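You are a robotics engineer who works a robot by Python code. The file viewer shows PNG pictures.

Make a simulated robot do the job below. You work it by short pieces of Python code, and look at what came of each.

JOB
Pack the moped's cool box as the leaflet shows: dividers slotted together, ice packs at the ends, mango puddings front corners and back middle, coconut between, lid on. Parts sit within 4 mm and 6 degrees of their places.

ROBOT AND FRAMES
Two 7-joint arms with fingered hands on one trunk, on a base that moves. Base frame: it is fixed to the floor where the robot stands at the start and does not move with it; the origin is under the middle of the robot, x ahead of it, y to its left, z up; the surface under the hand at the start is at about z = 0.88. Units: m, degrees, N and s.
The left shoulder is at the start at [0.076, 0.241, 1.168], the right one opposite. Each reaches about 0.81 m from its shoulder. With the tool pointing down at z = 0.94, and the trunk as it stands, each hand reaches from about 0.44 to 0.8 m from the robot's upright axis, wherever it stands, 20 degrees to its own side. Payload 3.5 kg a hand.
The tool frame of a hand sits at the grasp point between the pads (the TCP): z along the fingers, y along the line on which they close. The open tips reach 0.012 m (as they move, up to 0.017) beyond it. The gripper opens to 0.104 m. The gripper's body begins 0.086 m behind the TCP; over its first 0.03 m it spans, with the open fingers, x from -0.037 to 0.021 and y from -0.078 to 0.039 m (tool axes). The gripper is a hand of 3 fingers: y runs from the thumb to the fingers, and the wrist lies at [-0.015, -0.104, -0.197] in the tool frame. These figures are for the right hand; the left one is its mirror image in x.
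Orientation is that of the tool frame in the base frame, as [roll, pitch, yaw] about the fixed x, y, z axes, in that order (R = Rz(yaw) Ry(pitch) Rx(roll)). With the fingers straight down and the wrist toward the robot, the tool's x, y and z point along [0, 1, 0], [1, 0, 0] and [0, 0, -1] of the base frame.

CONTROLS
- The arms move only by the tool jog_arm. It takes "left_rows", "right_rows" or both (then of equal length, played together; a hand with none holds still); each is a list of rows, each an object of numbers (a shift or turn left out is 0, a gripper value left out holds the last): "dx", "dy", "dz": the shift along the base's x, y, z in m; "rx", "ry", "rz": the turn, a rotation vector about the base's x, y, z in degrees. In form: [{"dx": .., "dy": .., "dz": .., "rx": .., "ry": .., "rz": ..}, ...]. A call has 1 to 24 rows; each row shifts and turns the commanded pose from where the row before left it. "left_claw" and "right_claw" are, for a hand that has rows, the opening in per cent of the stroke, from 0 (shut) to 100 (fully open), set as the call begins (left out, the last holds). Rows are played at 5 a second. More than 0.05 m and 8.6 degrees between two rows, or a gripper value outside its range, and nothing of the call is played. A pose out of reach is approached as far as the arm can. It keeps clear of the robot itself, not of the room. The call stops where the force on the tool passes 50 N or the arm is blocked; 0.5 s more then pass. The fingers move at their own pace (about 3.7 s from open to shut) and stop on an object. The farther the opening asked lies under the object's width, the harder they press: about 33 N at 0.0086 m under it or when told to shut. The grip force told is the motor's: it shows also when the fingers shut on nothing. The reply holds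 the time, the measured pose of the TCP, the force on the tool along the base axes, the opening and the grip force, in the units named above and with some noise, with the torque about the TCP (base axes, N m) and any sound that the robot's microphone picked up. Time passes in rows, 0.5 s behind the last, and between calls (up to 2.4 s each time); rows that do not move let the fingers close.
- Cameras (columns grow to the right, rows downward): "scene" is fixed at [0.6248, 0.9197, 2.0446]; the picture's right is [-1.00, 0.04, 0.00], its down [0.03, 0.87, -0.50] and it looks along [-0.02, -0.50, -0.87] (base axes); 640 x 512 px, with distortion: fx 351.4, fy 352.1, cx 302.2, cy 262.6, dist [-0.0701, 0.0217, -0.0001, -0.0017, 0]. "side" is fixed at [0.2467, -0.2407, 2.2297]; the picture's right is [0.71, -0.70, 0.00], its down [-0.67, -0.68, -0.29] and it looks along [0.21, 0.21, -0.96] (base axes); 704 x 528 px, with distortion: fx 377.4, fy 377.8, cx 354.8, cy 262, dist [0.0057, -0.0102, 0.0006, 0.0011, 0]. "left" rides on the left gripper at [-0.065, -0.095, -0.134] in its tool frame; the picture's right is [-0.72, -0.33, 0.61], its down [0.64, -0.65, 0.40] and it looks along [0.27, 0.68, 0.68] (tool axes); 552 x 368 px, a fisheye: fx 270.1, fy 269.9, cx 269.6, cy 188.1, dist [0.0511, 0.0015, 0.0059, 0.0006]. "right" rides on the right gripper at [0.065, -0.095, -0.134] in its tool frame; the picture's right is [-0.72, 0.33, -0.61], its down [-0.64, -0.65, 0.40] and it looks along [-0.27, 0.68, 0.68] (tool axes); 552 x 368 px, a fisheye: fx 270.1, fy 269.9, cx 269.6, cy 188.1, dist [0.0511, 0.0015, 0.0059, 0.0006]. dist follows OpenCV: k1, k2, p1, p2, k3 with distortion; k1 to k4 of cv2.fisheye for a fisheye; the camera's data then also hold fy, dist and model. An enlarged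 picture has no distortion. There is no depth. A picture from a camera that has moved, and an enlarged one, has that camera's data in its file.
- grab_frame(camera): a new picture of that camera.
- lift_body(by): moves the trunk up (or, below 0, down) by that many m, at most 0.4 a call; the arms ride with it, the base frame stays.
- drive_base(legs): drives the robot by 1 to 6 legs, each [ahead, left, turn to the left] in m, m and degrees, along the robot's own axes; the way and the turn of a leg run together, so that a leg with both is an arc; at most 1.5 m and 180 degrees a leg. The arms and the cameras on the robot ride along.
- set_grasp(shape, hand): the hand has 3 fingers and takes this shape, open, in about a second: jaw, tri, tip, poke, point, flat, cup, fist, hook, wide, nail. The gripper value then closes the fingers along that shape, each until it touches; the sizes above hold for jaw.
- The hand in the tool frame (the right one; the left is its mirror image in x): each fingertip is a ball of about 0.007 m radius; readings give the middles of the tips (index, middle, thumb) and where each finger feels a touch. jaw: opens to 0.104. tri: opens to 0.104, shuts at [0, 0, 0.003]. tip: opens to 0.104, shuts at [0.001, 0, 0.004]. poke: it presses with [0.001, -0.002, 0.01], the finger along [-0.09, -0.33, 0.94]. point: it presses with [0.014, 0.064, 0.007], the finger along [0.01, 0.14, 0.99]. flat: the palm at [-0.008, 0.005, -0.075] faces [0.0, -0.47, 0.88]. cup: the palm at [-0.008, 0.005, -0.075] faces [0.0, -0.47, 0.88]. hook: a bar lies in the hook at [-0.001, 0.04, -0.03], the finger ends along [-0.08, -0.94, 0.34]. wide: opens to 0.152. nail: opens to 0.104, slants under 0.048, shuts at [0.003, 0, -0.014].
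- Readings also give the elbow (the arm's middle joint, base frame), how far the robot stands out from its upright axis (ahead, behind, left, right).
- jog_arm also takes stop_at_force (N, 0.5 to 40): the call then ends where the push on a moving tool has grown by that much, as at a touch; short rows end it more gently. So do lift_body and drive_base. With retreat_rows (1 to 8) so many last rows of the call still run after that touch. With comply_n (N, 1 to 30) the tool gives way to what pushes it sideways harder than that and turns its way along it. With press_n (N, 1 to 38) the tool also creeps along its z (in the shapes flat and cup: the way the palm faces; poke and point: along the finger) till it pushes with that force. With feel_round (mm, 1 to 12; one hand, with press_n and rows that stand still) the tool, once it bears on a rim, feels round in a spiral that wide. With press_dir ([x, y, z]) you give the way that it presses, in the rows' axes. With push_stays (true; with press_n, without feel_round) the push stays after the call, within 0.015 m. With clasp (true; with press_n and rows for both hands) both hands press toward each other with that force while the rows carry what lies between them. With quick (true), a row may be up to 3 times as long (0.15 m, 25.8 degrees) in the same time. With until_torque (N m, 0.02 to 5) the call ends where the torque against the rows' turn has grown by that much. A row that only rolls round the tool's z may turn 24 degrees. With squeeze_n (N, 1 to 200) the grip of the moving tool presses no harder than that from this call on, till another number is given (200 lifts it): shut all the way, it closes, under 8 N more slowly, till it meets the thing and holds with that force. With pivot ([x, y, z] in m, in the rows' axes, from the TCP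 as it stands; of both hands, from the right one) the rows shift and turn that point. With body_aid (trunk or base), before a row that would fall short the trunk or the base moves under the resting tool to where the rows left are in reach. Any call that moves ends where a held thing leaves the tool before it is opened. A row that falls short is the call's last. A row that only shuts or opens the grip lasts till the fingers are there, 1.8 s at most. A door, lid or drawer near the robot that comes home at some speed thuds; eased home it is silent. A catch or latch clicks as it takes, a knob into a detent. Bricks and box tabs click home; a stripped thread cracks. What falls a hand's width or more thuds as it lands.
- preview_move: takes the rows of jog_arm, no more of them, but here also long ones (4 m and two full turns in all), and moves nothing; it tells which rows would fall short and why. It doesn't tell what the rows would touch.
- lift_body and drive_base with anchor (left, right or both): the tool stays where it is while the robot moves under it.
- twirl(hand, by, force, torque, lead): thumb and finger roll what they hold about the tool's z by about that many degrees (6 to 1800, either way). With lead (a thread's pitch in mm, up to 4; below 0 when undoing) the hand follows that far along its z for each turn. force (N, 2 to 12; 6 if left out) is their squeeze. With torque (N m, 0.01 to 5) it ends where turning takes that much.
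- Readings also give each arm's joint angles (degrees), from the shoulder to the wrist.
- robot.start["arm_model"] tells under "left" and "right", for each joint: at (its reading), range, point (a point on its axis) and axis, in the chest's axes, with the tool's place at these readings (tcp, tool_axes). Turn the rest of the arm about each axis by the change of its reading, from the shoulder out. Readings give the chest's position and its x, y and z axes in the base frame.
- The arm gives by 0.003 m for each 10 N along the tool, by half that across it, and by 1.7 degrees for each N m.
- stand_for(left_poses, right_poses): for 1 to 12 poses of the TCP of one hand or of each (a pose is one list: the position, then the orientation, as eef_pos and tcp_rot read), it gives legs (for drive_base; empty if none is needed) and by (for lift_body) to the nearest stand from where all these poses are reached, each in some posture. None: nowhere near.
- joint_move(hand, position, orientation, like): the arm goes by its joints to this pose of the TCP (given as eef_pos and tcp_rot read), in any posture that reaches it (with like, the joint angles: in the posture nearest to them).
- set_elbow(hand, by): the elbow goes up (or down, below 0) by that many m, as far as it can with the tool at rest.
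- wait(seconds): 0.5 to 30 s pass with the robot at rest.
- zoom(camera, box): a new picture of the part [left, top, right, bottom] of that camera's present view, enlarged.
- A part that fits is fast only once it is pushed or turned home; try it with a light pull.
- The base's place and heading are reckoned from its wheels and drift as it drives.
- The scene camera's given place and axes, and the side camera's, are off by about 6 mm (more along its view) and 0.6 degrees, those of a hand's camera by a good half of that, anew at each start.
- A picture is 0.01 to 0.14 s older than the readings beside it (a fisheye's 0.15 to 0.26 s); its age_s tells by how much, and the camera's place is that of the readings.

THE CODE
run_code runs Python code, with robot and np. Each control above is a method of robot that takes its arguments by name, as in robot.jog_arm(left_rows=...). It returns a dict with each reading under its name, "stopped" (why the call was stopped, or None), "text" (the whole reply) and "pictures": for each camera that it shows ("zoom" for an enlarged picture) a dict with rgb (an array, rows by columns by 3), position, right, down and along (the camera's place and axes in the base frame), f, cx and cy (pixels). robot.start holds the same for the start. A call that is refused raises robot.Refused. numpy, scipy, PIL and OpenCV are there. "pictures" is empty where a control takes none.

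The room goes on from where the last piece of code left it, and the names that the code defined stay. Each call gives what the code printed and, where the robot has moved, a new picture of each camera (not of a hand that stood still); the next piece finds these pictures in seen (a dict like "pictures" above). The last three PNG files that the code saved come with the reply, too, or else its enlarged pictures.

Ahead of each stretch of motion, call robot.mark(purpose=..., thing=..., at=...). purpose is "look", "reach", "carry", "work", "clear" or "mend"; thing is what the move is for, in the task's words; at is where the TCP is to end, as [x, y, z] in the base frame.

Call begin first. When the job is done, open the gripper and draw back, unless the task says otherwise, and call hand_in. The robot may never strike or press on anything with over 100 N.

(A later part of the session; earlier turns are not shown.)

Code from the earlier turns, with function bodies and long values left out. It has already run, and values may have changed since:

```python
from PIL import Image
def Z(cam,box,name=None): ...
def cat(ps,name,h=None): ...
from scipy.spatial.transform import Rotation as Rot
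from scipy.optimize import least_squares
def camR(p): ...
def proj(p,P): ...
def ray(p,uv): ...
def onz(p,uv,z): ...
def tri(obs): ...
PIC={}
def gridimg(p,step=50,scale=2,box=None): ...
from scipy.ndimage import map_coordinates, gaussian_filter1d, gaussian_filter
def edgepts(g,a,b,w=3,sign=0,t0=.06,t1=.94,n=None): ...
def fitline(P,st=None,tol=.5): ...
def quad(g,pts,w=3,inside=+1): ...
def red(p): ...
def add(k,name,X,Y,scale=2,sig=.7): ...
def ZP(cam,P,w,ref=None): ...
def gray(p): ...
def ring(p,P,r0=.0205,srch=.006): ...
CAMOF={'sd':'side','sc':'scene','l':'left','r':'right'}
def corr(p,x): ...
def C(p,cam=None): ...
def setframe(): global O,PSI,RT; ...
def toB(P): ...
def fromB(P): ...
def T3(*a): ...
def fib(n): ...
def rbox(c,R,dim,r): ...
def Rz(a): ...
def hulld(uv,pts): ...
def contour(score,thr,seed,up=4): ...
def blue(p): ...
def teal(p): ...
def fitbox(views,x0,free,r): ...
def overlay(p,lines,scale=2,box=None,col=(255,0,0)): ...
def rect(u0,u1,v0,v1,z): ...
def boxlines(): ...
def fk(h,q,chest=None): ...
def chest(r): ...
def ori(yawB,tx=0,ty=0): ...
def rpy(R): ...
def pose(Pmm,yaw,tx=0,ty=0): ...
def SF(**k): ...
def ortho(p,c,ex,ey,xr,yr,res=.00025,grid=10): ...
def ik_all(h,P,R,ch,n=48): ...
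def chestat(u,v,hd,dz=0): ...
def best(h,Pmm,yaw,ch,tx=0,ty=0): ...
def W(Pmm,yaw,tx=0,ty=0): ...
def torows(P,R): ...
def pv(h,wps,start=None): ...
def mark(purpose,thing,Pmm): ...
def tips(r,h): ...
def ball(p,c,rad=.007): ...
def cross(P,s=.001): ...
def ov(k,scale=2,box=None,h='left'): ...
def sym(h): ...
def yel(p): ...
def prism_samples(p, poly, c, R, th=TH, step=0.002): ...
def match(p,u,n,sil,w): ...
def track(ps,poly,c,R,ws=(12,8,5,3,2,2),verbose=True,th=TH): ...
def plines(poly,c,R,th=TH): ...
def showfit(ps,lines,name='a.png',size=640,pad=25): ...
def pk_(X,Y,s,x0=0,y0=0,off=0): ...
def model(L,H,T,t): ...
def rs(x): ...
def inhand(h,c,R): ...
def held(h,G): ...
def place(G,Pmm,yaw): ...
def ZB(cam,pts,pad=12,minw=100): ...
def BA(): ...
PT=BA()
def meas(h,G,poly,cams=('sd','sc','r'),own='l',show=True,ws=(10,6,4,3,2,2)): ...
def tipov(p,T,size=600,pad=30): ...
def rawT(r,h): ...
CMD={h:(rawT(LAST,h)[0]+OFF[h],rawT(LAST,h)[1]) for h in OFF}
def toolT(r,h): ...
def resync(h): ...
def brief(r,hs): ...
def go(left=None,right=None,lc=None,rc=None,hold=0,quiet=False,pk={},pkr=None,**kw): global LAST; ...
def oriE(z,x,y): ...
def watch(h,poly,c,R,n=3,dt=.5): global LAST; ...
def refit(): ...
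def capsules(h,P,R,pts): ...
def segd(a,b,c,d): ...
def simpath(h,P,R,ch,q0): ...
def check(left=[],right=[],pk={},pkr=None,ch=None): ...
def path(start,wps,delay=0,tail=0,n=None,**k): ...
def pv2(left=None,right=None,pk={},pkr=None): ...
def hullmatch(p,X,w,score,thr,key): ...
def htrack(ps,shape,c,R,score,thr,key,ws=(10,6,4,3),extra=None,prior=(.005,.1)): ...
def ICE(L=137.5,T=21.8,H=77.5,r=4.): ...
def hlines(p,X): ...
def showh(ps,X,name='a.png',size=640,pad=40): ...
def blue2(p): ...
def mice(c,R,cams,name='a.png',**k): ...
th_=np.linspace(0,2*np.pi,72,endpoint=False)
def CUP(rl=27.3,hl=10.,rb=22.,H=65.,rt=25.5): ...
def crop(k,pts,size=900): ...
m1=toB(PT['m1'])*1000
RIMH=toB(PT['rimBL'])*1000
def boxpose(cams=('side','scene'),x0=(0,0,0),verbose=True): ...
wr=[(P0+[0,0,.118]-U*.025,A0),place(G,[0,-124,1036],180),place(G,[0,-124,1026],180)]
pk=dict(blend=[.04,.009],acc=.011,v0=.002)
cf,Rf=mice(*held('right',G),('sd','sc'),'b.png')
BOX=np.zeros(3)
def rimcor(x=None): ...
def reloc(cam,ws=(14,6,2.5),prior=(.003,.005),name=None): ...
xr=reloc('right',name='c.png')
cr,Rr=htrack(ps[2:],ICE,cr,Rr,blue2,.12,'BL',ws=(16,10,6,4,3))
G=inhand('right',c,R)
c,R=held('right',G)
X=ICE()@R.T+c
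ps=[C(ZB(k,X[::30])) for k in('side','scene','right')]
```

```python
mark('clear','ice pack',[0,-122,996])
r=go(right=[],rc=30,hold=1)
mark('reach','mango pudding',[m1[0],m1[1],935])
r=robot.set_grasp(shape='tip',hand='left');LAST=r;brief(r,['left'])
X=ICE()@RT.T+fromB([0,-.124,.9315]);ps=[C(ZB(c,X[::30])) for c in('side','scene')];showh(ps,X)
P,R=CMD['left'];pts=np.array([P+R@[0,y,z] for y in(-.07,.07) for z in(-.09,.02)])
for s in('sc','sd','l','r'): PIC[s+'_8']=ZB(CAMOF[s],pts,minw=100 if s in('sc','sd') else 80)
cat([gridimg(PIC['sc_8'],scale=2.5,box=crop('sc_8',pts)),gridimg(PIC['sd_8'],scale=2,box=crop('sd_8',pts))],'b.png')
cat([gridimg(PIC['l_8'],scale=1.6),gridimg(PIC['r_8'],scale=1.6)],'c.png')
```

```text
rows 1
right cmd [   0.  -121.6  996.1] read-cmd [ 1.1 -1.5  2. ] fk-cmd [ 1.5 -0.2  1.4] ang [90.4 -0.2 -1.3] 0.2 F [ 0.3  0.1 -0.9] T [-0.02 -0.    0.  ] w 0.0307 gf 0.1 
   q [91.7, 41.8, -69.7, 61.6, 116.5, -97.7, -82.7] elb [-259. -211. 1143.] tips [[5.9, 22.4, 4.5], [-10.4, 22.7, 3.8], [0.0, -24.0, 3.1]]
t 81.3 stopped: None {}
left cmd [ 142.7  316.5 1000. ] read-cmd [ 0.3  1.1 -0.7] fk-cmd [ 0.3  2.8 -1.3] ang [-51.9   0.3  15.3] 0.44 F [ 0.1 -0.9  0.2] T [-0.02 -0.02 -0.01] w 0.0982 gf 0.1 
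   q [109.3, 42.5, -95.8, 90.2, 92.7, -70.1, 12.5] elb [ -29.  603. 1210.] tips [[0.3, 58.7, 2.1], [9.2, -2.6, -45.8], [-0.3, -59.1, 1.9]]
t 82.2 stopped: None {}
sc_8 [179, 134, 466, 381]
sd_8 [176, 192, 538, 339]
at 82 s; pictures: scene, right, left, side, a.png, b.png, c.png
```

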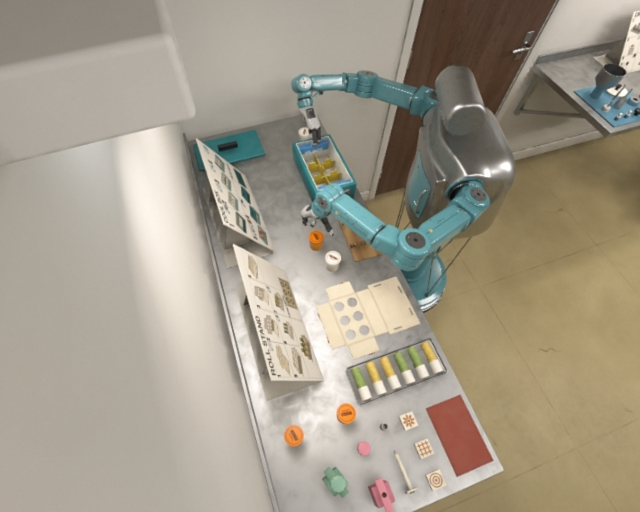

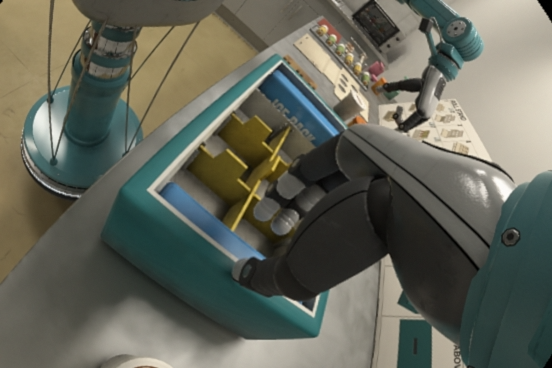

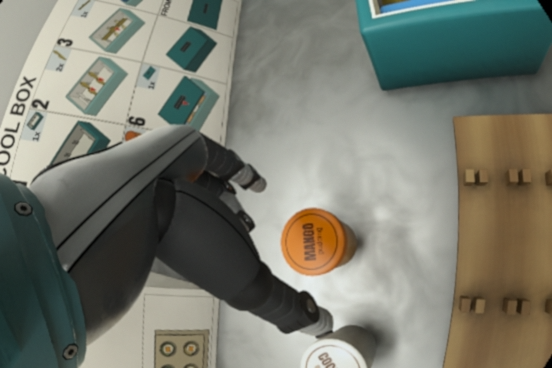

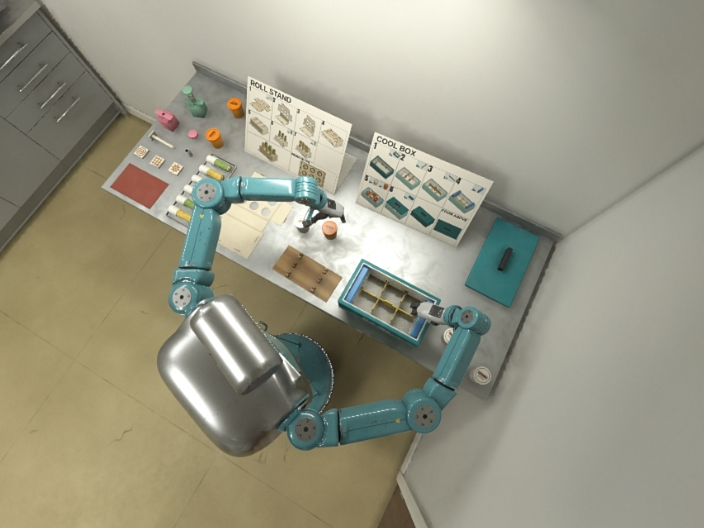

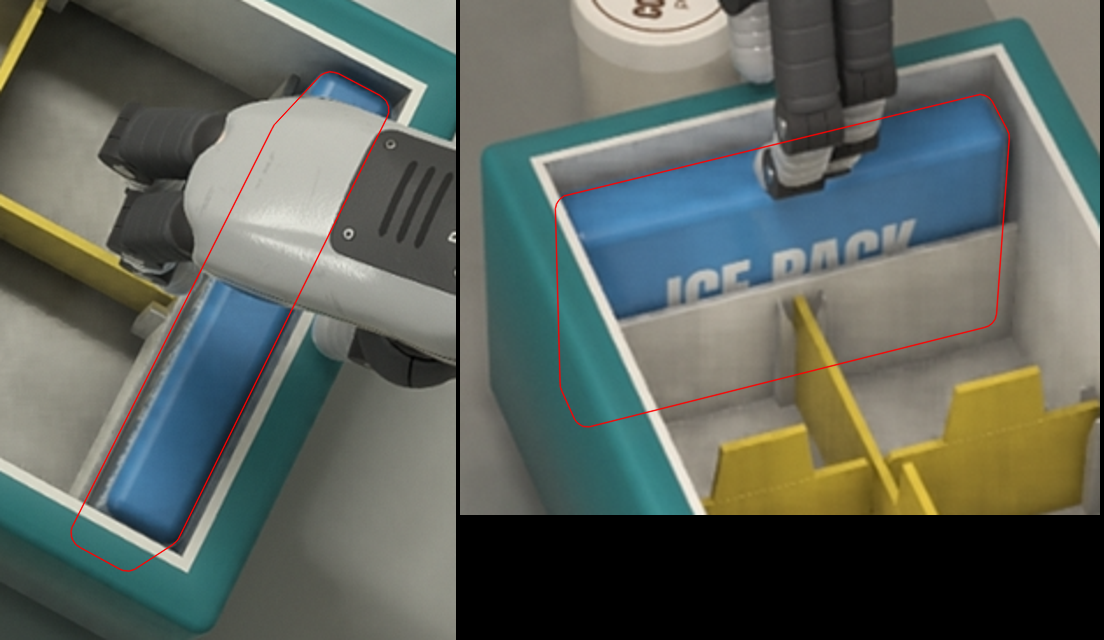

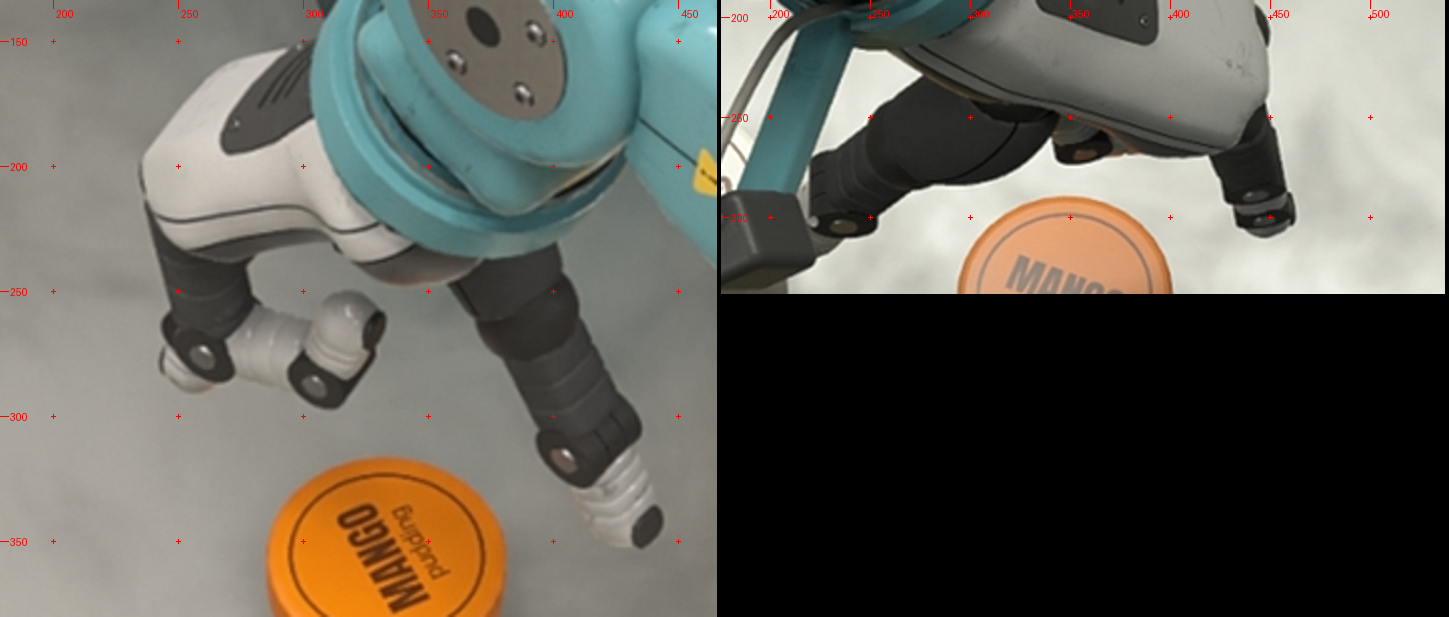

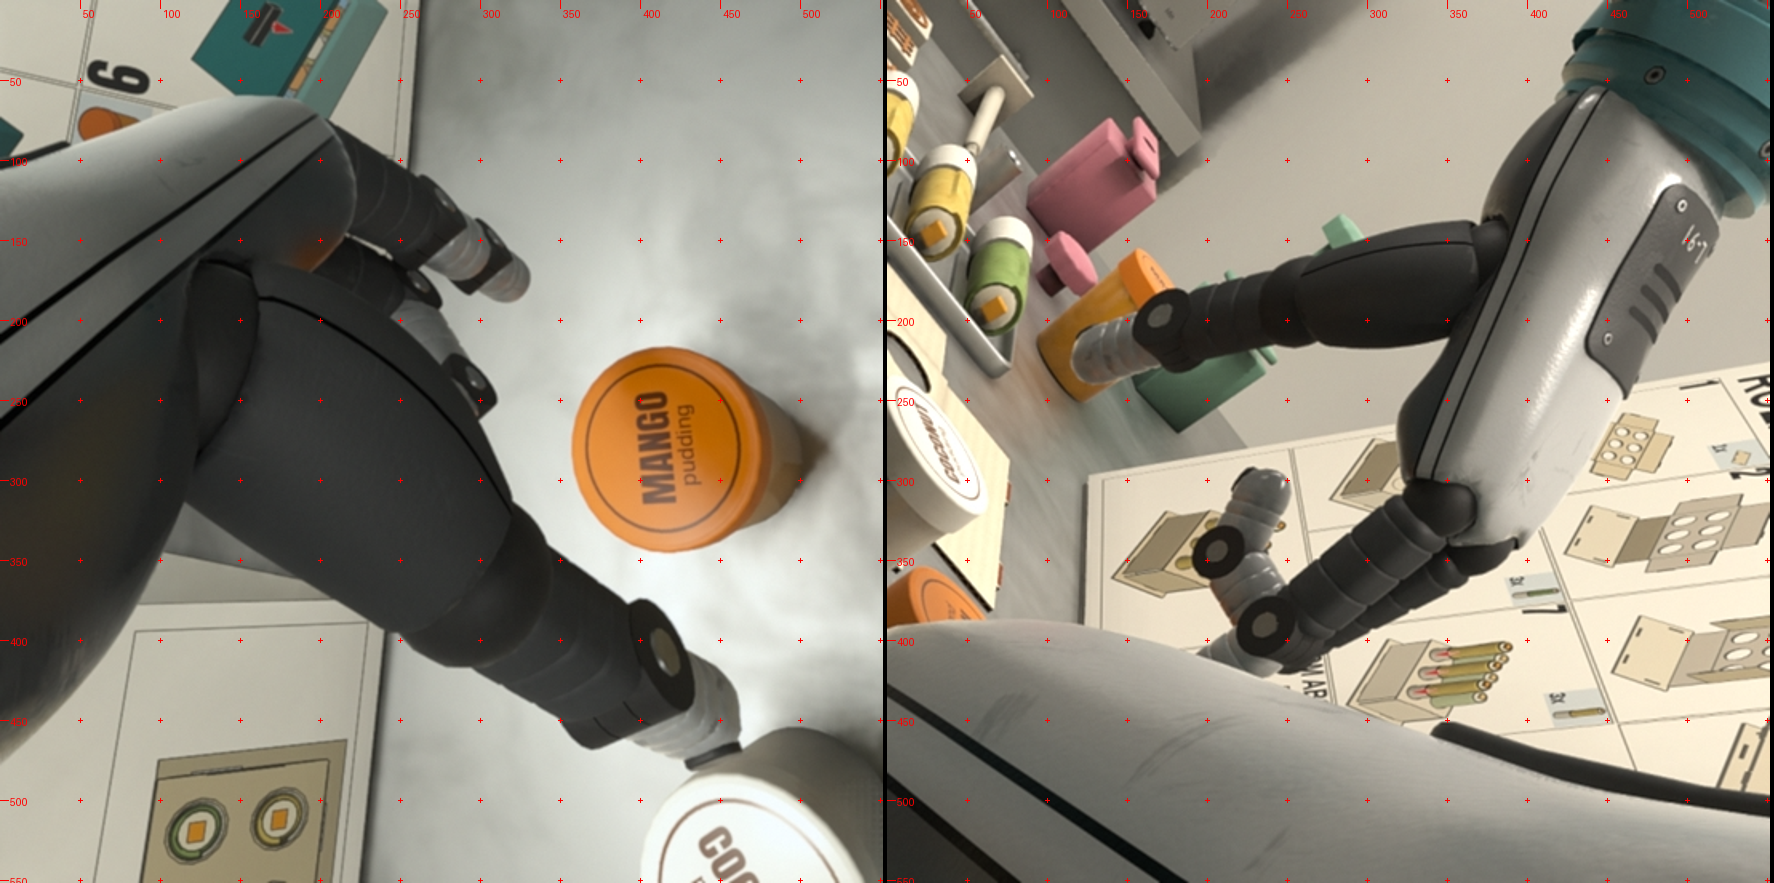

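```python
S40=fib(50)
def fingerpts(t,h='left'):
    s=1 if h=='right' else -1;o=[[],[]]
    def cap(k,a,b,r0,r1):
        for f in np.linspace(0,1,5): o[k].append(np.array(a)*(1-f)+np.array(b)*f+S40*(r0*(1-f)+r1*f))
    def cyl(k,c,r,hw):
        a=np.linspace(0,2*np.pi,20,endpoint=False)
        for x in(-hw,0,hw): o[k].append(np.array(c)+np.c_[0*a+x,r*np.cos(a),r*np.sin(a)])
    IP=[0,-(38+(t-29)*.56),-16];MC=[3,-(41+(t-29)*.1),-48]
    cap(0,[0,-t+1,5.5],[0,-t,2.5],6.8,7.5);cap(0,[0,-t,2.5],IP,7.5,8);cyl(0,IP,8.3,8.5);cap(0,IP,MC,8.3,10.5)
    DI=[1,36+(t-28)*.55,-10];PI=[5,41+(t-28)*.07,-34]
    cap(1,[0,t,3.5],DI,7,6.5);cyl(1,DI,6.7,7);cap(1,DI,PI,6.7,7);cyl(1,PI,7.5,7.5);cap(1,PI,[10,28,-78],7.5,8)
    cyl(1,[-11,38,-38],7.5,7.5)
    return [np.vstack(a)*[s,1,1] for a in o]
def sbox(P,lo,hi,r=0):
    lo=np.array(lo,float);hi=np.array(hi,float);q=np.abs(P-(lo+hi)/2)-((hi-lo)/2-r);return np.linalg.norm(np.maximum(q,0),axis=1)+np.minimum(q.max(1),0)-r
def scup(P,u,v):
    q=np.c_[np.hypot(P[:,0]-u,P[:,1]-v)-28.3,P[:,2]-957.3];return np.linalg.norm(np.maximum(q,0),axis=1)+np.minimum(q.max(1),0)
def clear(P,cups=()):
    A=np.abs(P);d={'wall':sbox(A,[71.8,-200,800],[88,200,981.2]),'pack':sbox(A,[-70,112.8,892],[70,135,971],4.5),'part':sbox(A,[-72,108.7,892],[72,111.7,937]),
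    'short':np.minimum(sbox(A,[-72,35,892],[72,38.3,932.4]),sbox(A,[22.8,35,892],[51.2,38.3,952.4])),'long':np.minimum(sbox(A,[-1.7,-110,892],[1.7,110,932.4]),sbox(A,[-1.7,-14.3,892],[1.7,14.3,952.4])),
    'rib':np.minimum(sbox(A,[66.5,29.5,892],[72,44,937]),sbox(A,[-7.2,103.5,892],[7.2,109,937]))}
    for i,cu in enumerate(cups): d['cup%d'%i]=scup(P,*cu)
    return min((v.min().round(1),k) for k,v in d.items())
CELL={'FL':(-36.7,73.4),'FM':(-36.7,0),'FR':(-36.7,-73.4),'BL':(36.7,73.4),'BM':(36.7,0),'BR':(36.7,-73.4)}
def cupgrasp(top,yaw,tx,ty=0,d=5.):
    A=RT.T@ori(yaw,tx,ty);T=np.array([[0,-1,0],[0,1,0]])*33.7/np.cos(np.radians(tx))+[[0,0,3],[0,0,3.5]];Tw=T@A.T
    return np.array([top[0]-Tw[:,0].mean(),top[1]-Tw[:,1].mean(),top[2]-d-Tw[:,2].max()]),A
def cellclear(cell,yaw,tx,ty=0,h='left',others=(),extra=2.8,dz=0,sh=0):
    P,A=cupgrasp([*CELL[cell],957.3+dz],yaw,tx,ty);t=33.7/np.cos(np.radians(tx))+extra
    return [clear(f@A.T+P+A[:,1]*sh,[CELL[o] for o in others]) for f in fingerpts(t,h)]
for cell,oth,yaws,txs,h in [('FL',(),(-56,-52,-48,-44),(10,15,20,25),'left'),('BM',('FL','FR'),(-56,-52,-48,-44),(-5,-10,-15,-20),'left'),('BL',('FL','FR','BM','FM'),(-56,-52,-48,-44),(-10,-15,-20),'left'),('FM',('FL','FR','BM'),(56,52,48,44),(10,15,20),'right')]:
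    for tx in txs: print(cell,tx,[(y,[(float(a),b) for a,b in cellclear(cell,y,tx,0,h,oth)]) for y in yaws])
```

```text
FL 10 [(-56, [(-2.2, 'pack'), (0.3, 'short')]), (-52, [(-1.1, 'pack'), (2.6, 'short')]), (-48, [(-2.5, 'wall'), (4.0, 'short')]), (-44, [(-4.4, 'wall'), (4.4, 'long')])]
FL 15 [(-56, [(-0.8, 'pack'), (-1.4, 'short')]), (-52, [(0.5, 'pack'), (0.1, 'short')]), (-48, [(-1.1, 'wall'), (1.0, 'short')]), (-44, [(-3.0, 'wall'), (2.1, 'long')])]
FL 20 [(-56, [(0.8, 'pack'), (-1.6, 'short')]), (-52, [(2.0, 'pack'), (-1.6, 'short')]), (-48, [(0.3, 'wall'), (-0.9, 'short')]), (-44, [(-1.4, 'wall'), (-1.0, 'short')])]
FL 25 [(-56, [(2.4, 'pack'), (-1.6, 'short')]), (-52, [(3.6, 'pack'), (-1.5, 'short')]), (-48, [(1.9, 'wall'), (-1.6, 'short')]), (-44, [(0.3, 'wall'), (-1.6, 'short')])]
BM -5 [(-56, [(0.7, 'short'), (0.8, 'short')]), (-52, [(3.1, 'short'), (2.0, 'wall')]), (-48, [(5.7, 'short'), (-0.2, 'wall')]), (-44, [(6.6, 'long'), (-2.2, 'wall')])]
BM -10 [(-56, [(0.6, 'short'), (0.8, 'short')]), (-52, [(2.8, 'short'), (2.9, 'wall')]), (-48, [(4.0, 'short'), (0.7, 'wall')]), (-44, [(4.5, 'long'), (-1.2, 'wall')])]
BM -15 [(-56, [(-1.4, 'short'), (0.9, 'short')]), (-52, [(-0.2, 'short'), (3.4, 'short')]), (-48, [(0.7, 'short'), (1.7, 'wall')]), (-44, [(1.7, 'long'), (-0.1, 'wall')])]
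BM -20 [(-56, [(-1.6, 'short'), (1.1, 'short')]), (-52, [(-1.6, 'short'), (3.5, 'short')]), (-48, [(-1.5, 'short'), (2.9, 'wall')]), (-44, [(-0.8, 'long'), (1.1, 'wall')])]
BL -10 [(-56, [(-9.6, 'pack'), (0.8, 'short')]), (-52, [(-7.9, 'pack'), (2.9, 'wall')]), (-48, [(-6.0, 'pack'), (0.7, 'wall')]), (-44, [(-3.8, 'pack'), (-1.2, 'wall')])]
BL -15 [(-56, [(-10.7, 'pack'), (0.9, 'short')]), (-52, [(-8.9, 'pack'), (3.5, 'short')]), (-48, [(-6.9, 'pack'), (1.7, 'wall')]), (-44, [(-4.7, 'pack'), (-0.1, 'wall')])]
BL -20 [(-56, [(-11.1, 'pack'), (1.1, 'short')]), (-52, [(-9.8, 'pack'), (3.5, 'short')]), (-48, [(-7.7, 'pack'), (2.9, 'wall')]), (-44, [(-6.4, 'pack'), (1.1, 'wall')])]
FM 10 [(56, [(1.4, 'short'), (0.2, 'short')]), (52, [(-0.4, 'wall'), (2.6, 'short')]), (48, [(-2.5, 'wall'), (3.9, 'short')]), (44, [(-4.4, 'wall'), (4.4, 'long')])]
FM 15 [(56, [(1.4, 'short'), (-1.5, 'short')]), (52, [(0.9, 'wall'), (-0.0, 'short')]), (48, [(-1.1, 'wall'), (1.0, 'short')]), (44, [(-3.0, 'wall'), (2.1, 'long')])]
FM 20 [(56, [(1.5, 'short'), (-1.6, 'short')]), (52, [(2.2, 'wall'), (-1.6, 'short')]), (48, [(0.3, 'wall'), (-1.0, 'short')]), (44, [(-1.4, 'wall'), (-1.1, 'short')])]
at 82 s; pictures: none, as the robot has not moved
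```

```python
import itertools
for cell,oth,yaws,txs,h in [('FL',(),range(-58,-42,2),(11,13,15,17),'left'),('BM',('FL','FR'),range(-58,-42,2),(-4,-7,-10,-13),'left'),('BR',('FL','FR','BM','FM'),range(-58,-42,2),(-7,-10,-13),'left'),('FM',('FL','FR','BM','BL','BR'),range(44,60,2),(7,10,13,16),'right')]:
    L=[]
    for y,tx,ty in itertools.product(yaws,txs,(-12,-6,0,6,12)):
        cc=cellclear(cell,y,tx,ty,h,oth,dz=1);L.append((float(min(cc)[0]),y,tx,ty,[(float(a),b) for a,b in cc]))
    for l in sorted(L)[::-1][:4]: print(cell,l)
def orange(p): a=p['rgb'].astype(float);return (a[...,0]-a[...,1])/(a.mean(2)+10)
CUP.__defaults__=(28.2,12.,25.,65.,27.)
X=CUP()+PT['m1'];ps=[C(ZB(k,X[::9],minw=80)) for k in('side','scene','left')]
for p in ps: print(toB(ring(p,PT['m1'],.0226,.004)[0])*1000)
c,R=htrack(ps,CUP,PT['m1'],np.eye(3),orange,.2,'OR',extra=[28.2,12,25,65],prior=(.002,.002),ws=(6,4,3));showh(ps,X)
```

```text
FL (0.6, -46, 17, -6, [(0.9, 'wall'), (0.6, 'short')])
FL (0.3, -48, 15, -6, [(0.3, 'pack'), (0.9, 'short')])
FL (0.2, -46, 15, -6, [(0.2, 'wall'), (1.8, 'short')])
FL (0.2, -52, 13, 0, [(0.2, 'pack'), (1.4, 'short')])
BM (4.0, -50, -7, 12, [(4.0, 'short'), (4.1, 'short')])
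BM (3.8, -48, -10, 12, [(4.3, 'short'), (3.8, 'wall')])
BM (3.6, -50, -10, 12, [(3.6, 'short'), (3.7, 'short')])
BM (3.4, -50, -10, 6, [(3.8, 'short'), (3.4, 'wall')])
BR (1.6, -52, -13, -6, [(1.8, 'short'), (1.6, 'pack')])
BR (1.3, -48, -13, 0, [(2.6, 'short'), (1.3, 'wall')])
BR (1.0, -44, -13, 6, [(3.5, 'short'), (1.0, 'wall')])
BR (0.9, -54, -13, -6, [(1.1, 'short'), (0.9, 'pack')])
FM (2.7, 50, 10, 12, [(2.7, 'short'), (3.8, 'short')])
FM (1.9, 52, 7, 12, [(1.9, 'short'), (3.0, 'short')])
FM (1.7, 52, 10, 6, [(1.7, 'wall'), (3.0, 'short')])
FM (1.7, 48, 13, 12, [(2.7, 'wall'), (1.7, 'short')])
[142.6561 316.3626 944.7846]
[142.4298 316.4551 944.7846]
[141.1351 315.6323 944.7846]
fit [(154, 0.24), (219, 0.23), (49, 1.6)] B [142.53 316.37 945.18] ZYX [-16.29   0.09   0.13] [28.22  7.42 23.59 67.49]
at 82 s; pictures: a.png
```

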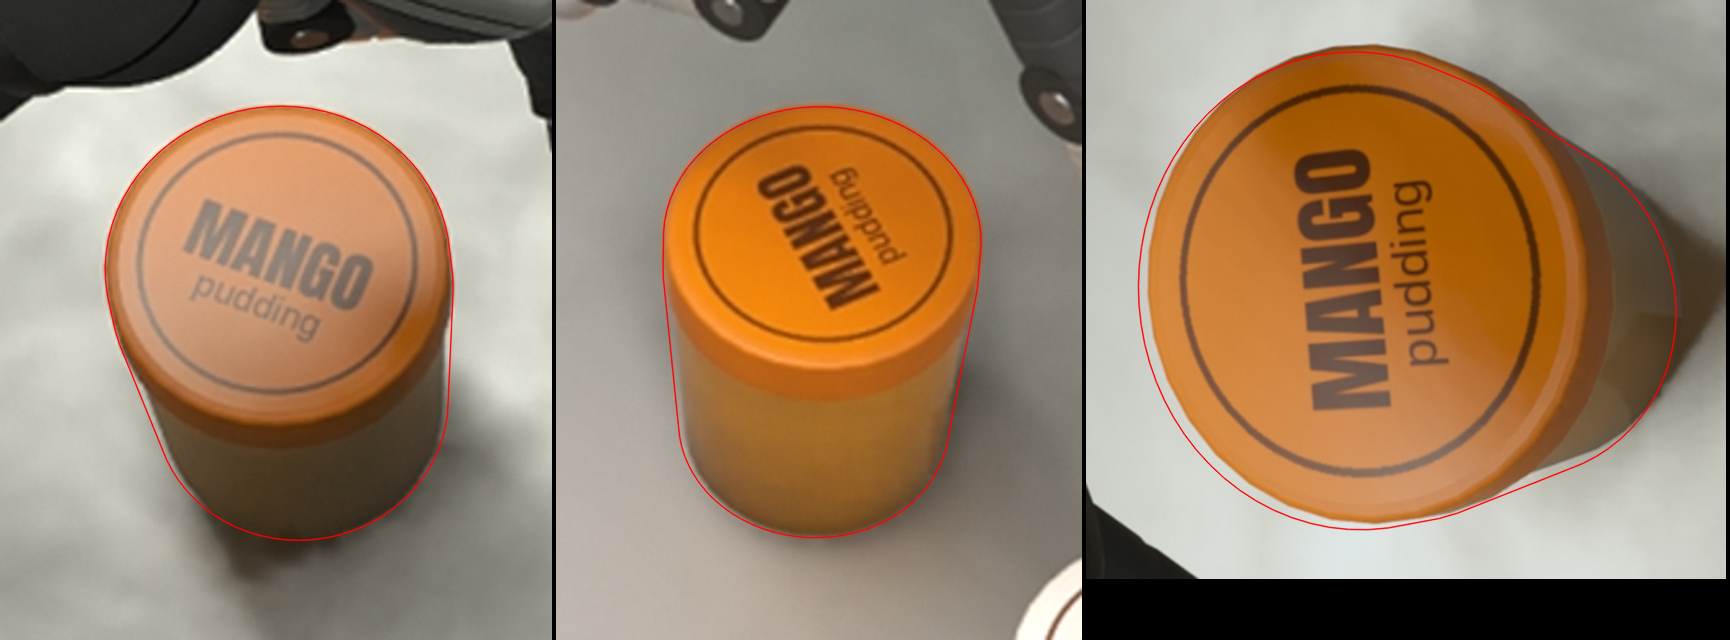

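```python
CUP.__defaults__=(28.2,10.5,23.8,65.5,27.)
PIC['r_9']=Z('right',[40,0,260,120]);PIC['sc_9']=Z('scene',[385,130,500,260]);PIC['sd_9']=Z('side',[225,295,342,410])
def gl(z,xs=(.1,.15,.2)): return [np.array([[x,y,z] for y in np.linspace(-.2,.2,9)]) for x in xs]+[np.array([[x,y,z] for x in np.linspace(0,.2,5)]) for y in(-.2,0,.2)]
cat([overlay(C('r_9'),gl(.8),1.1),overlay(C('sc_9'),gl(.88),1),overlay(C('sd_9'),gl(.88),1)],'a.png')
cat([gridimg(PIC['sc_9'],scale=1.45),gridimg(PIC['sd_9'],scale=1.45)],'b.png')
for dz in(-.15,.1,.3): pass
def gp(n,yaw,tx,ty=0,dz=0):
    P,A=cupgrasp(toB(PT[n])*1000 if isinstance(n,str) else np.array(n,float),yaw,tx,ty);return fromB((P+[0,0,dz])/1000),RT@A
def bestw(h,w,ch):
    o=[x for x in ik_all(h,w[0],w[1],ch,48) if x[1][5]<0 and x[1][1]<90]
    return o[0] if o else (-99,np.zeros(7),np.zeros(3))
for u in(-340,-320,-300):
  for hd in(0,-8,-16):
    print(u,hd,[(v,round(max(bestw('left',gp('m3',y,-10,10),chestat(u,v,hd))[0] for y in(-30,-15,0))),round(max(bestw('right',gp('m2',y,15),chestat(u,v,hd))[0] for y in(20,40)))) for v in(780,820,860,900,940)])
```

```text
-340 0 [(780, 36, -99), (820, 31, 2), (860, 22, 15), (900, -99, 24), (940, -99, 32)]
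-340 -8 [(780, 56, -99), (820, 51, -99), (860, 45, -99), (900, 39, 5), (940, 31, 15)]
-340 -16 [(780, 70, -99), (820, 67, -99), (860, 62, -99), (900, 56, -99), (940, 49, -99)]
-320 0 [(780, 43, -99), (820, 38, 10), (860, 32, 20), (900, 24, 28), (940, 12, 35)]
-320 -8 [(780, 60, -99), (820, 55, -99), (860, 50, 0), (900, 43, 12), (940, 36, 20)]
-320 -16 [(780, 65, -99), (820, 66, -99), (860, 65, -99), (900, 59, -99), (940, 53, 1)]
-300 0 [(780, 48, 2), (820, 43, 14), (860, 37, 23), (900, 30, 31), (940, 22, 38)]
-300 -8 [(780, 64, -99), (820, 59, -6), (860, 53, 7), (900, 47, 16), (940, 40, 23)]
-300 -16 [(780, 58, -99), (820, 59, -99), (860, 61, -99), (900, 62, -2), (940, 55, 8)]
at 82 s; pictures: a.png, b.png
```

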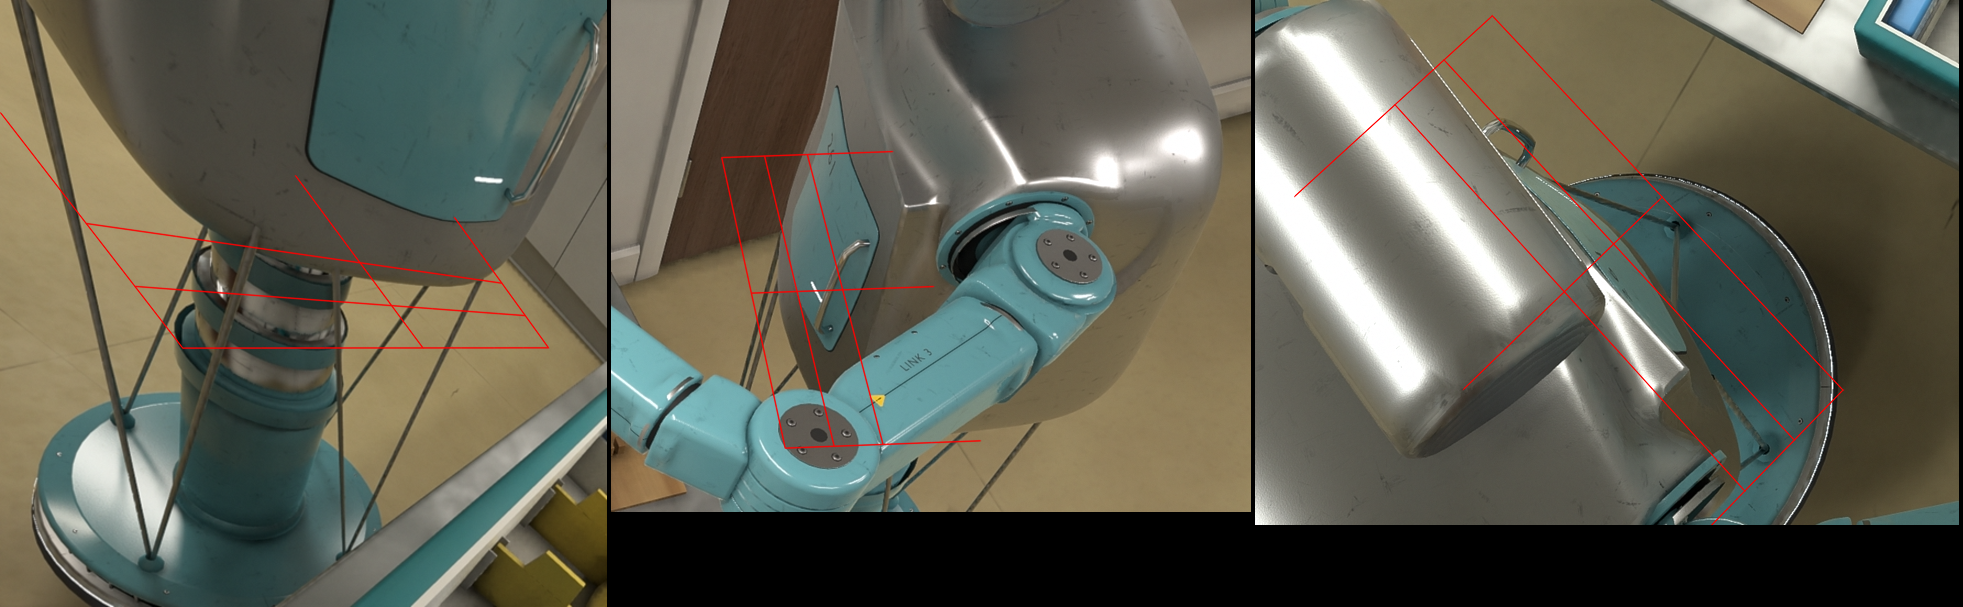

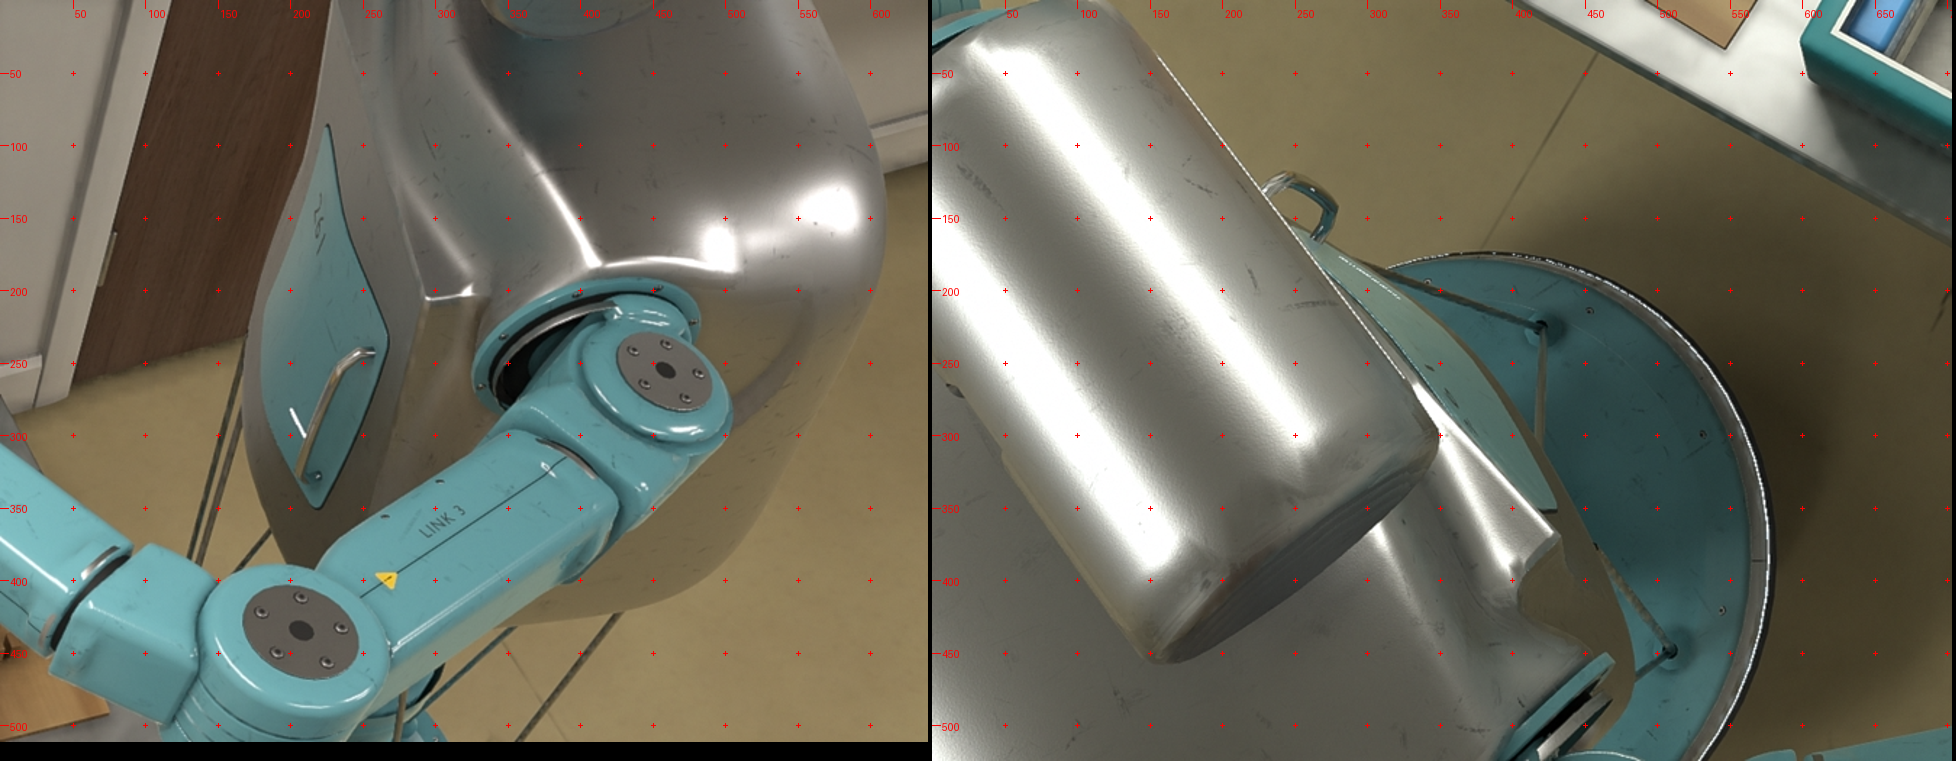

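```python
PT['m1']=fromB([.1425,.3164,.945])
wg=gp('m1',-51,15);print(toB(wg[0])*1000)
P0,A0=CMD['right']
wr=[(P0+[0,0,.035],A0),W([0,-170,1050],45,15)];wl=[gp('m1',-51,15,0,30),wg]
r=go(left=wl,right=wr,lc=76,rc=76,pk=dict(acc=.008,blend=.01),pkr=dict(blend=.02))
X=CUP()+PT['m1'];ps=[C(ZB(k,X[::9],minw=100 if k!='left' else 160)) for k in('side','scene','left')]
cat([tipov(p,tips(LAST,'left')[[0,2]],pad=50) for p in ps],'a.png')
```

```text
[143.0294 315.7463 933.8679]
rows 10
left cmd [143.  315.7 933.9] read-cmd [-0.2 -0.2 -1.2] fk-cmd [ 0.1  1.8 -1.5] ang [-51.    0.4  15.4] 0.57 F [ 0.3 -0.8 -0.9] T [0.03 0.   0.  ] w 0.0804 gf 0.1 
   q [102.2, 42.4, -97.9, 90.9, 86.4, -63.4, 15.1] elb [ -24.  605. 1175.] tips [[-1.0, 46.8, 4.6], [8.6, -4.0, -47.6], [0.2, -48.2, 2.9]]
right cmd [   0. -170. 1050.] read-cmd [-0.5 -0.4  1.1] fk-cmd [ 0.  -0.2  1.1] ang [44.9  0.  14.9] 0.13 F [-0.3 -0.1  0. ] T [ 0.01 -0.    0.01] w 0.0806 gf 0.1 
   q [102.3, 49.5, -75.3, 75.2, 100.3, -89.0, -33.7] elb [-295. -227. 1188.] tips [[5.9, 46.6, 3.0], [-10.8, 46.8, 3.9], [-0.2, -48.1, 2.4]]
t 84.5 stopped: None {}
at 85 s; pictures: scene, right, left, side, a.png
```

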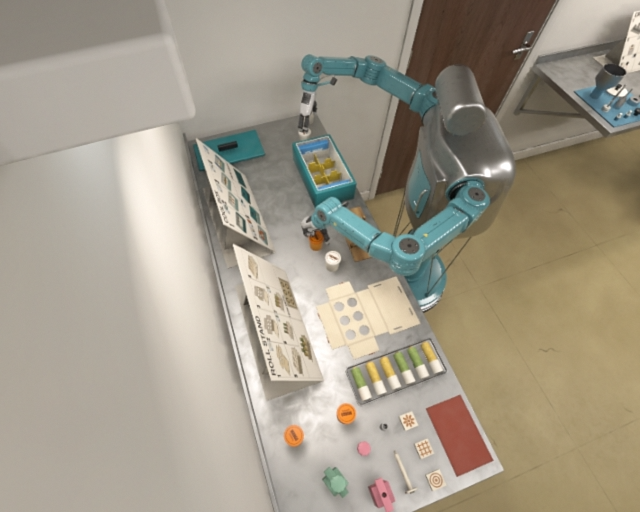

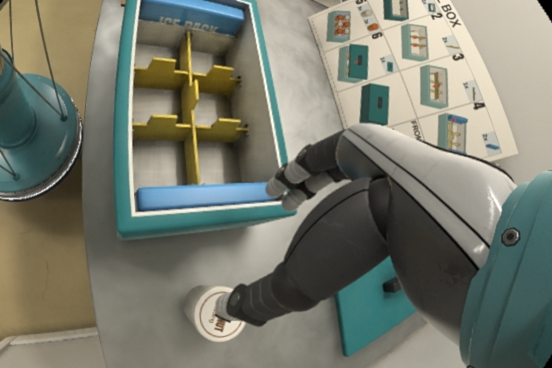

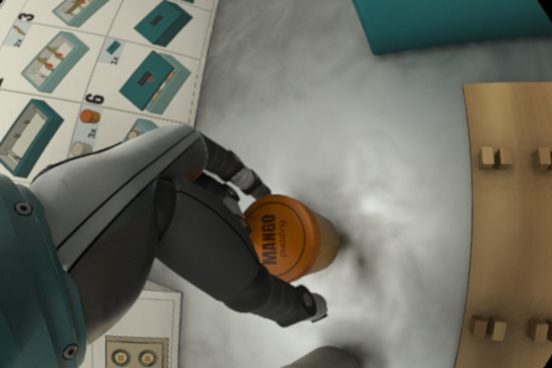

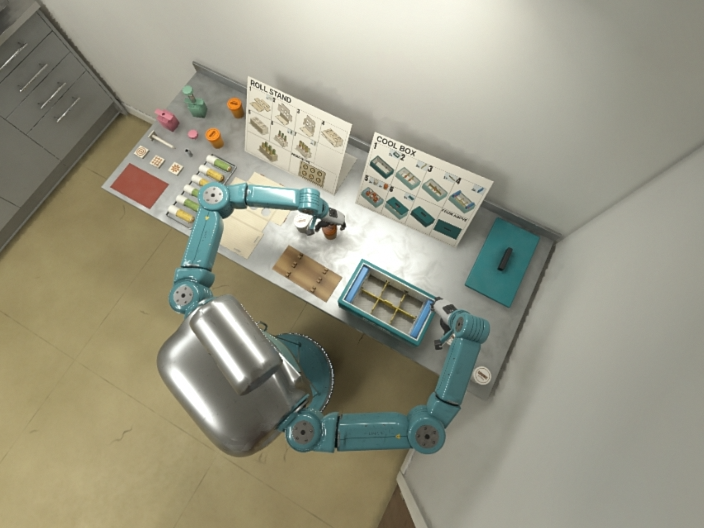

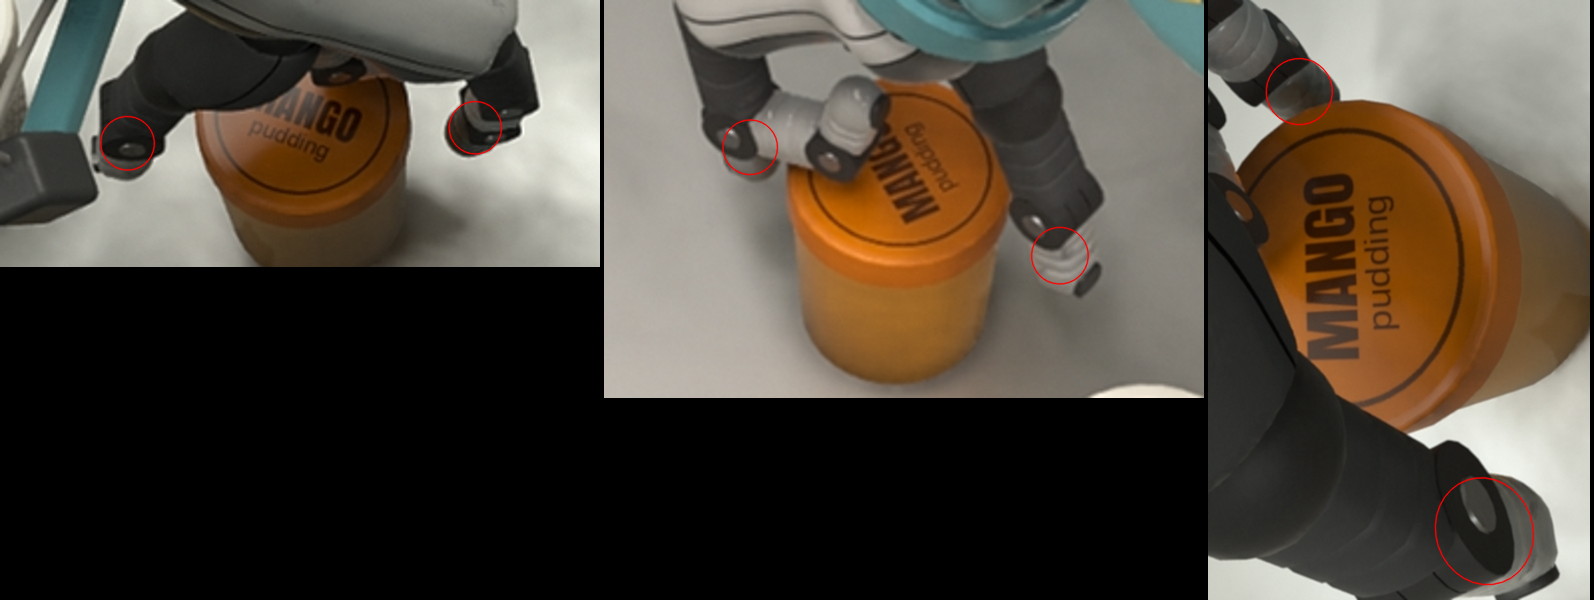

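```python
r=go(left=[],lc=0,hold=2,squeeze_n=10)
RING=np.c_[np.cos(th_),np.sin(th_),0*th_]*.0226
def ringmatch(p,c,R,w):
    if 'RG' not in p: p['RG']=gaussian_filter(red(p),.6)
    X=RING;u=proj(p,X@R.T+c);d=proj(p,X*1.05@R.T+c)-u;t=np.roll(u,-1,0)-np.roll(u,1,0);n=np.c_[t[:,1],-t[:,0]];n/=np.linalg.norm(n,axis=1)[:,None];px=np.abs((d*n).sum(1)).mean()
    o=max(2.,px*1.15);s=np.arange(-w-o,w+o+.01,.25);q=u[:,None]+s[None,:,None]*n[:,None];I=map_coordinates(p['RG'],[q[...,1],q[...,0]],order=1,mode='nearest');I=gaussian_filter1d(I,max(.5,px*.7),axis=1)
    k=int(round(o*4));a,b=np.roll(I,k,1),np.roll(I,-k,1);D=(np.minimum(a,b)-I)/(np.maximum(a,b)+10);D[np.abs(a-b)>.3*(a+b)/2]=0
    pk=(I<=np.roll(I,1,1))&(I<=np.roll(I,-1,1))&(np.abs(s)<=w)&(D>.08)&(np.minimum(a,b)>60);sc_=np.where(pk,D*np.exp(-.5*(s/w)**2),0);ok=sc_.max(1)>0
    return X[ok],(u+s[sc_.argmax(1)][:,None]*n)[ok],n[ok]
def cupfit(ps,c,R,ws=(10,6,3,2),sil=None,tilt=.06):
    for w in ws:
        D=[ringmatch(p,c,R,w*(2 if p['cam'] in('left','right') else 1)) for p in ps];M=[hullmatch(p,CUP()@R.T+c,max(w,4),*sil) if sil else [] for p in ps]
        def rs(x):
            R2=Rot.from_rotvec(np.r_[x[3:5]/100,0]).as_matrix()@R;c2=c+x[:3]/1000
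            return [((proj(p,X@R2.T+c2)-m)*n).sum(1) if len(X) else np.zeros(0) for p,(X,m,n) in zip(ps,D)]+[.4*hulld(proj(p,CUP()@R2.T+c2),m) for p,m in zip(ps,M) if len(m)]
        o=least_squares(lambda x:np.concatenate(rs(x)+[x[:3]/5,x[3:]/100/tilt]),np.zeros(5),loss='cauchy',f_scale=max(.5,w/4));e=rs(o.x)
        c=c+o.x[:3]/1000;R=Rot.from_rotvec(np.r_[o.x[3:5]/100,0]).as_matrix()@R
    print('cup',[(len(a),float(np.median(np.abs(a)).round(2))) for a in e if len(a)],'top',(toB(c)*1000).round(2),'foot',(toB(c-R[:,2]*.065)*1000).round(2),'lean',np.degrees(R[:,2]@RT)[:2].round(2))
    return c,R
def showcup(ps,c,R,name='a.png',size=480):
    ims=[];X=CUP()@R.T+c
    for p in ps:
        uv=proj(p,X);H,Wd=p['rgb'].shape[:2];pad=.35*np.ptp(uv[:,0])
        b=[int(max(0,uv[:,0].min()-pad)),int(max(0,uv[:,1].min()-pad)),int(min(Wd,uv[:,0].max()+pad)),int(min(H,uv[:,1].max()+pad))]
        ims.append(overlay(p,hlines(p,X)+[RING[::2]@R.T+c],size/max(b[2]-b[0],b[3]-b[1]),b,col=(0,0,255)))
    cat(ims,name)
def cuppics(c,R,cams): X=CUP()@R.T+c;return [C(ZB(CAMOF[k],X[::9],pad=25,minw=100 if k in('sd','sc') else 60)) for k in cams]
ORS=(orange,.2,'OR')
ps=cuppics(PT['m1'],np.eye(3),('sd','sc','l'))
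c,R=cupfit(ps[:2],PT['m1'],np.eye(3),sil=ORS);cl0,Rl0=cupfit(ps[2:],c,R);showcup(ps,c,R,size=640)
```

```text
rows 2
left cmd [143.  315.7 933.9] read-cmd [-0.1 -0.2 -1. ] fk-cmd [0.6 1.4 0. ] ang [-51.    0.4  15.3] 0.5 F [ 0.1  0.  -0.3] T [ 0.   -0.02  0.03] w 0.0504 gf 10.1 
   q [102.3, 42.5, -97.8, 91.0, 86.4, -63.3, 15.2] elb [ -24.  605. 1175.] tips [[0.3, 32.3, 3.9], [8.9, -2.7, -55.0], [0.5, -34.0, 2.2]]
t 86.9 stopped: None {'left_touch': [[-0.0003, 0.0271, 0.0049], None, [-0.0001, -0.0298, -0.0002]]}
cup [(38, 0.1), (40, 0.03), (103, 0.3), (145, 0.19)] top [141.58 317.91 944.99] foot [140.96 318.9  880.01] lean [ 0.54 -0.87]
cup [(38, 0.12)] top [141.77 317.82 944.83] foot [140.83 317.98 879.84] lean [ 0.83 -0.14]
at 87 s; pictures: scene, left, side, a.png
```

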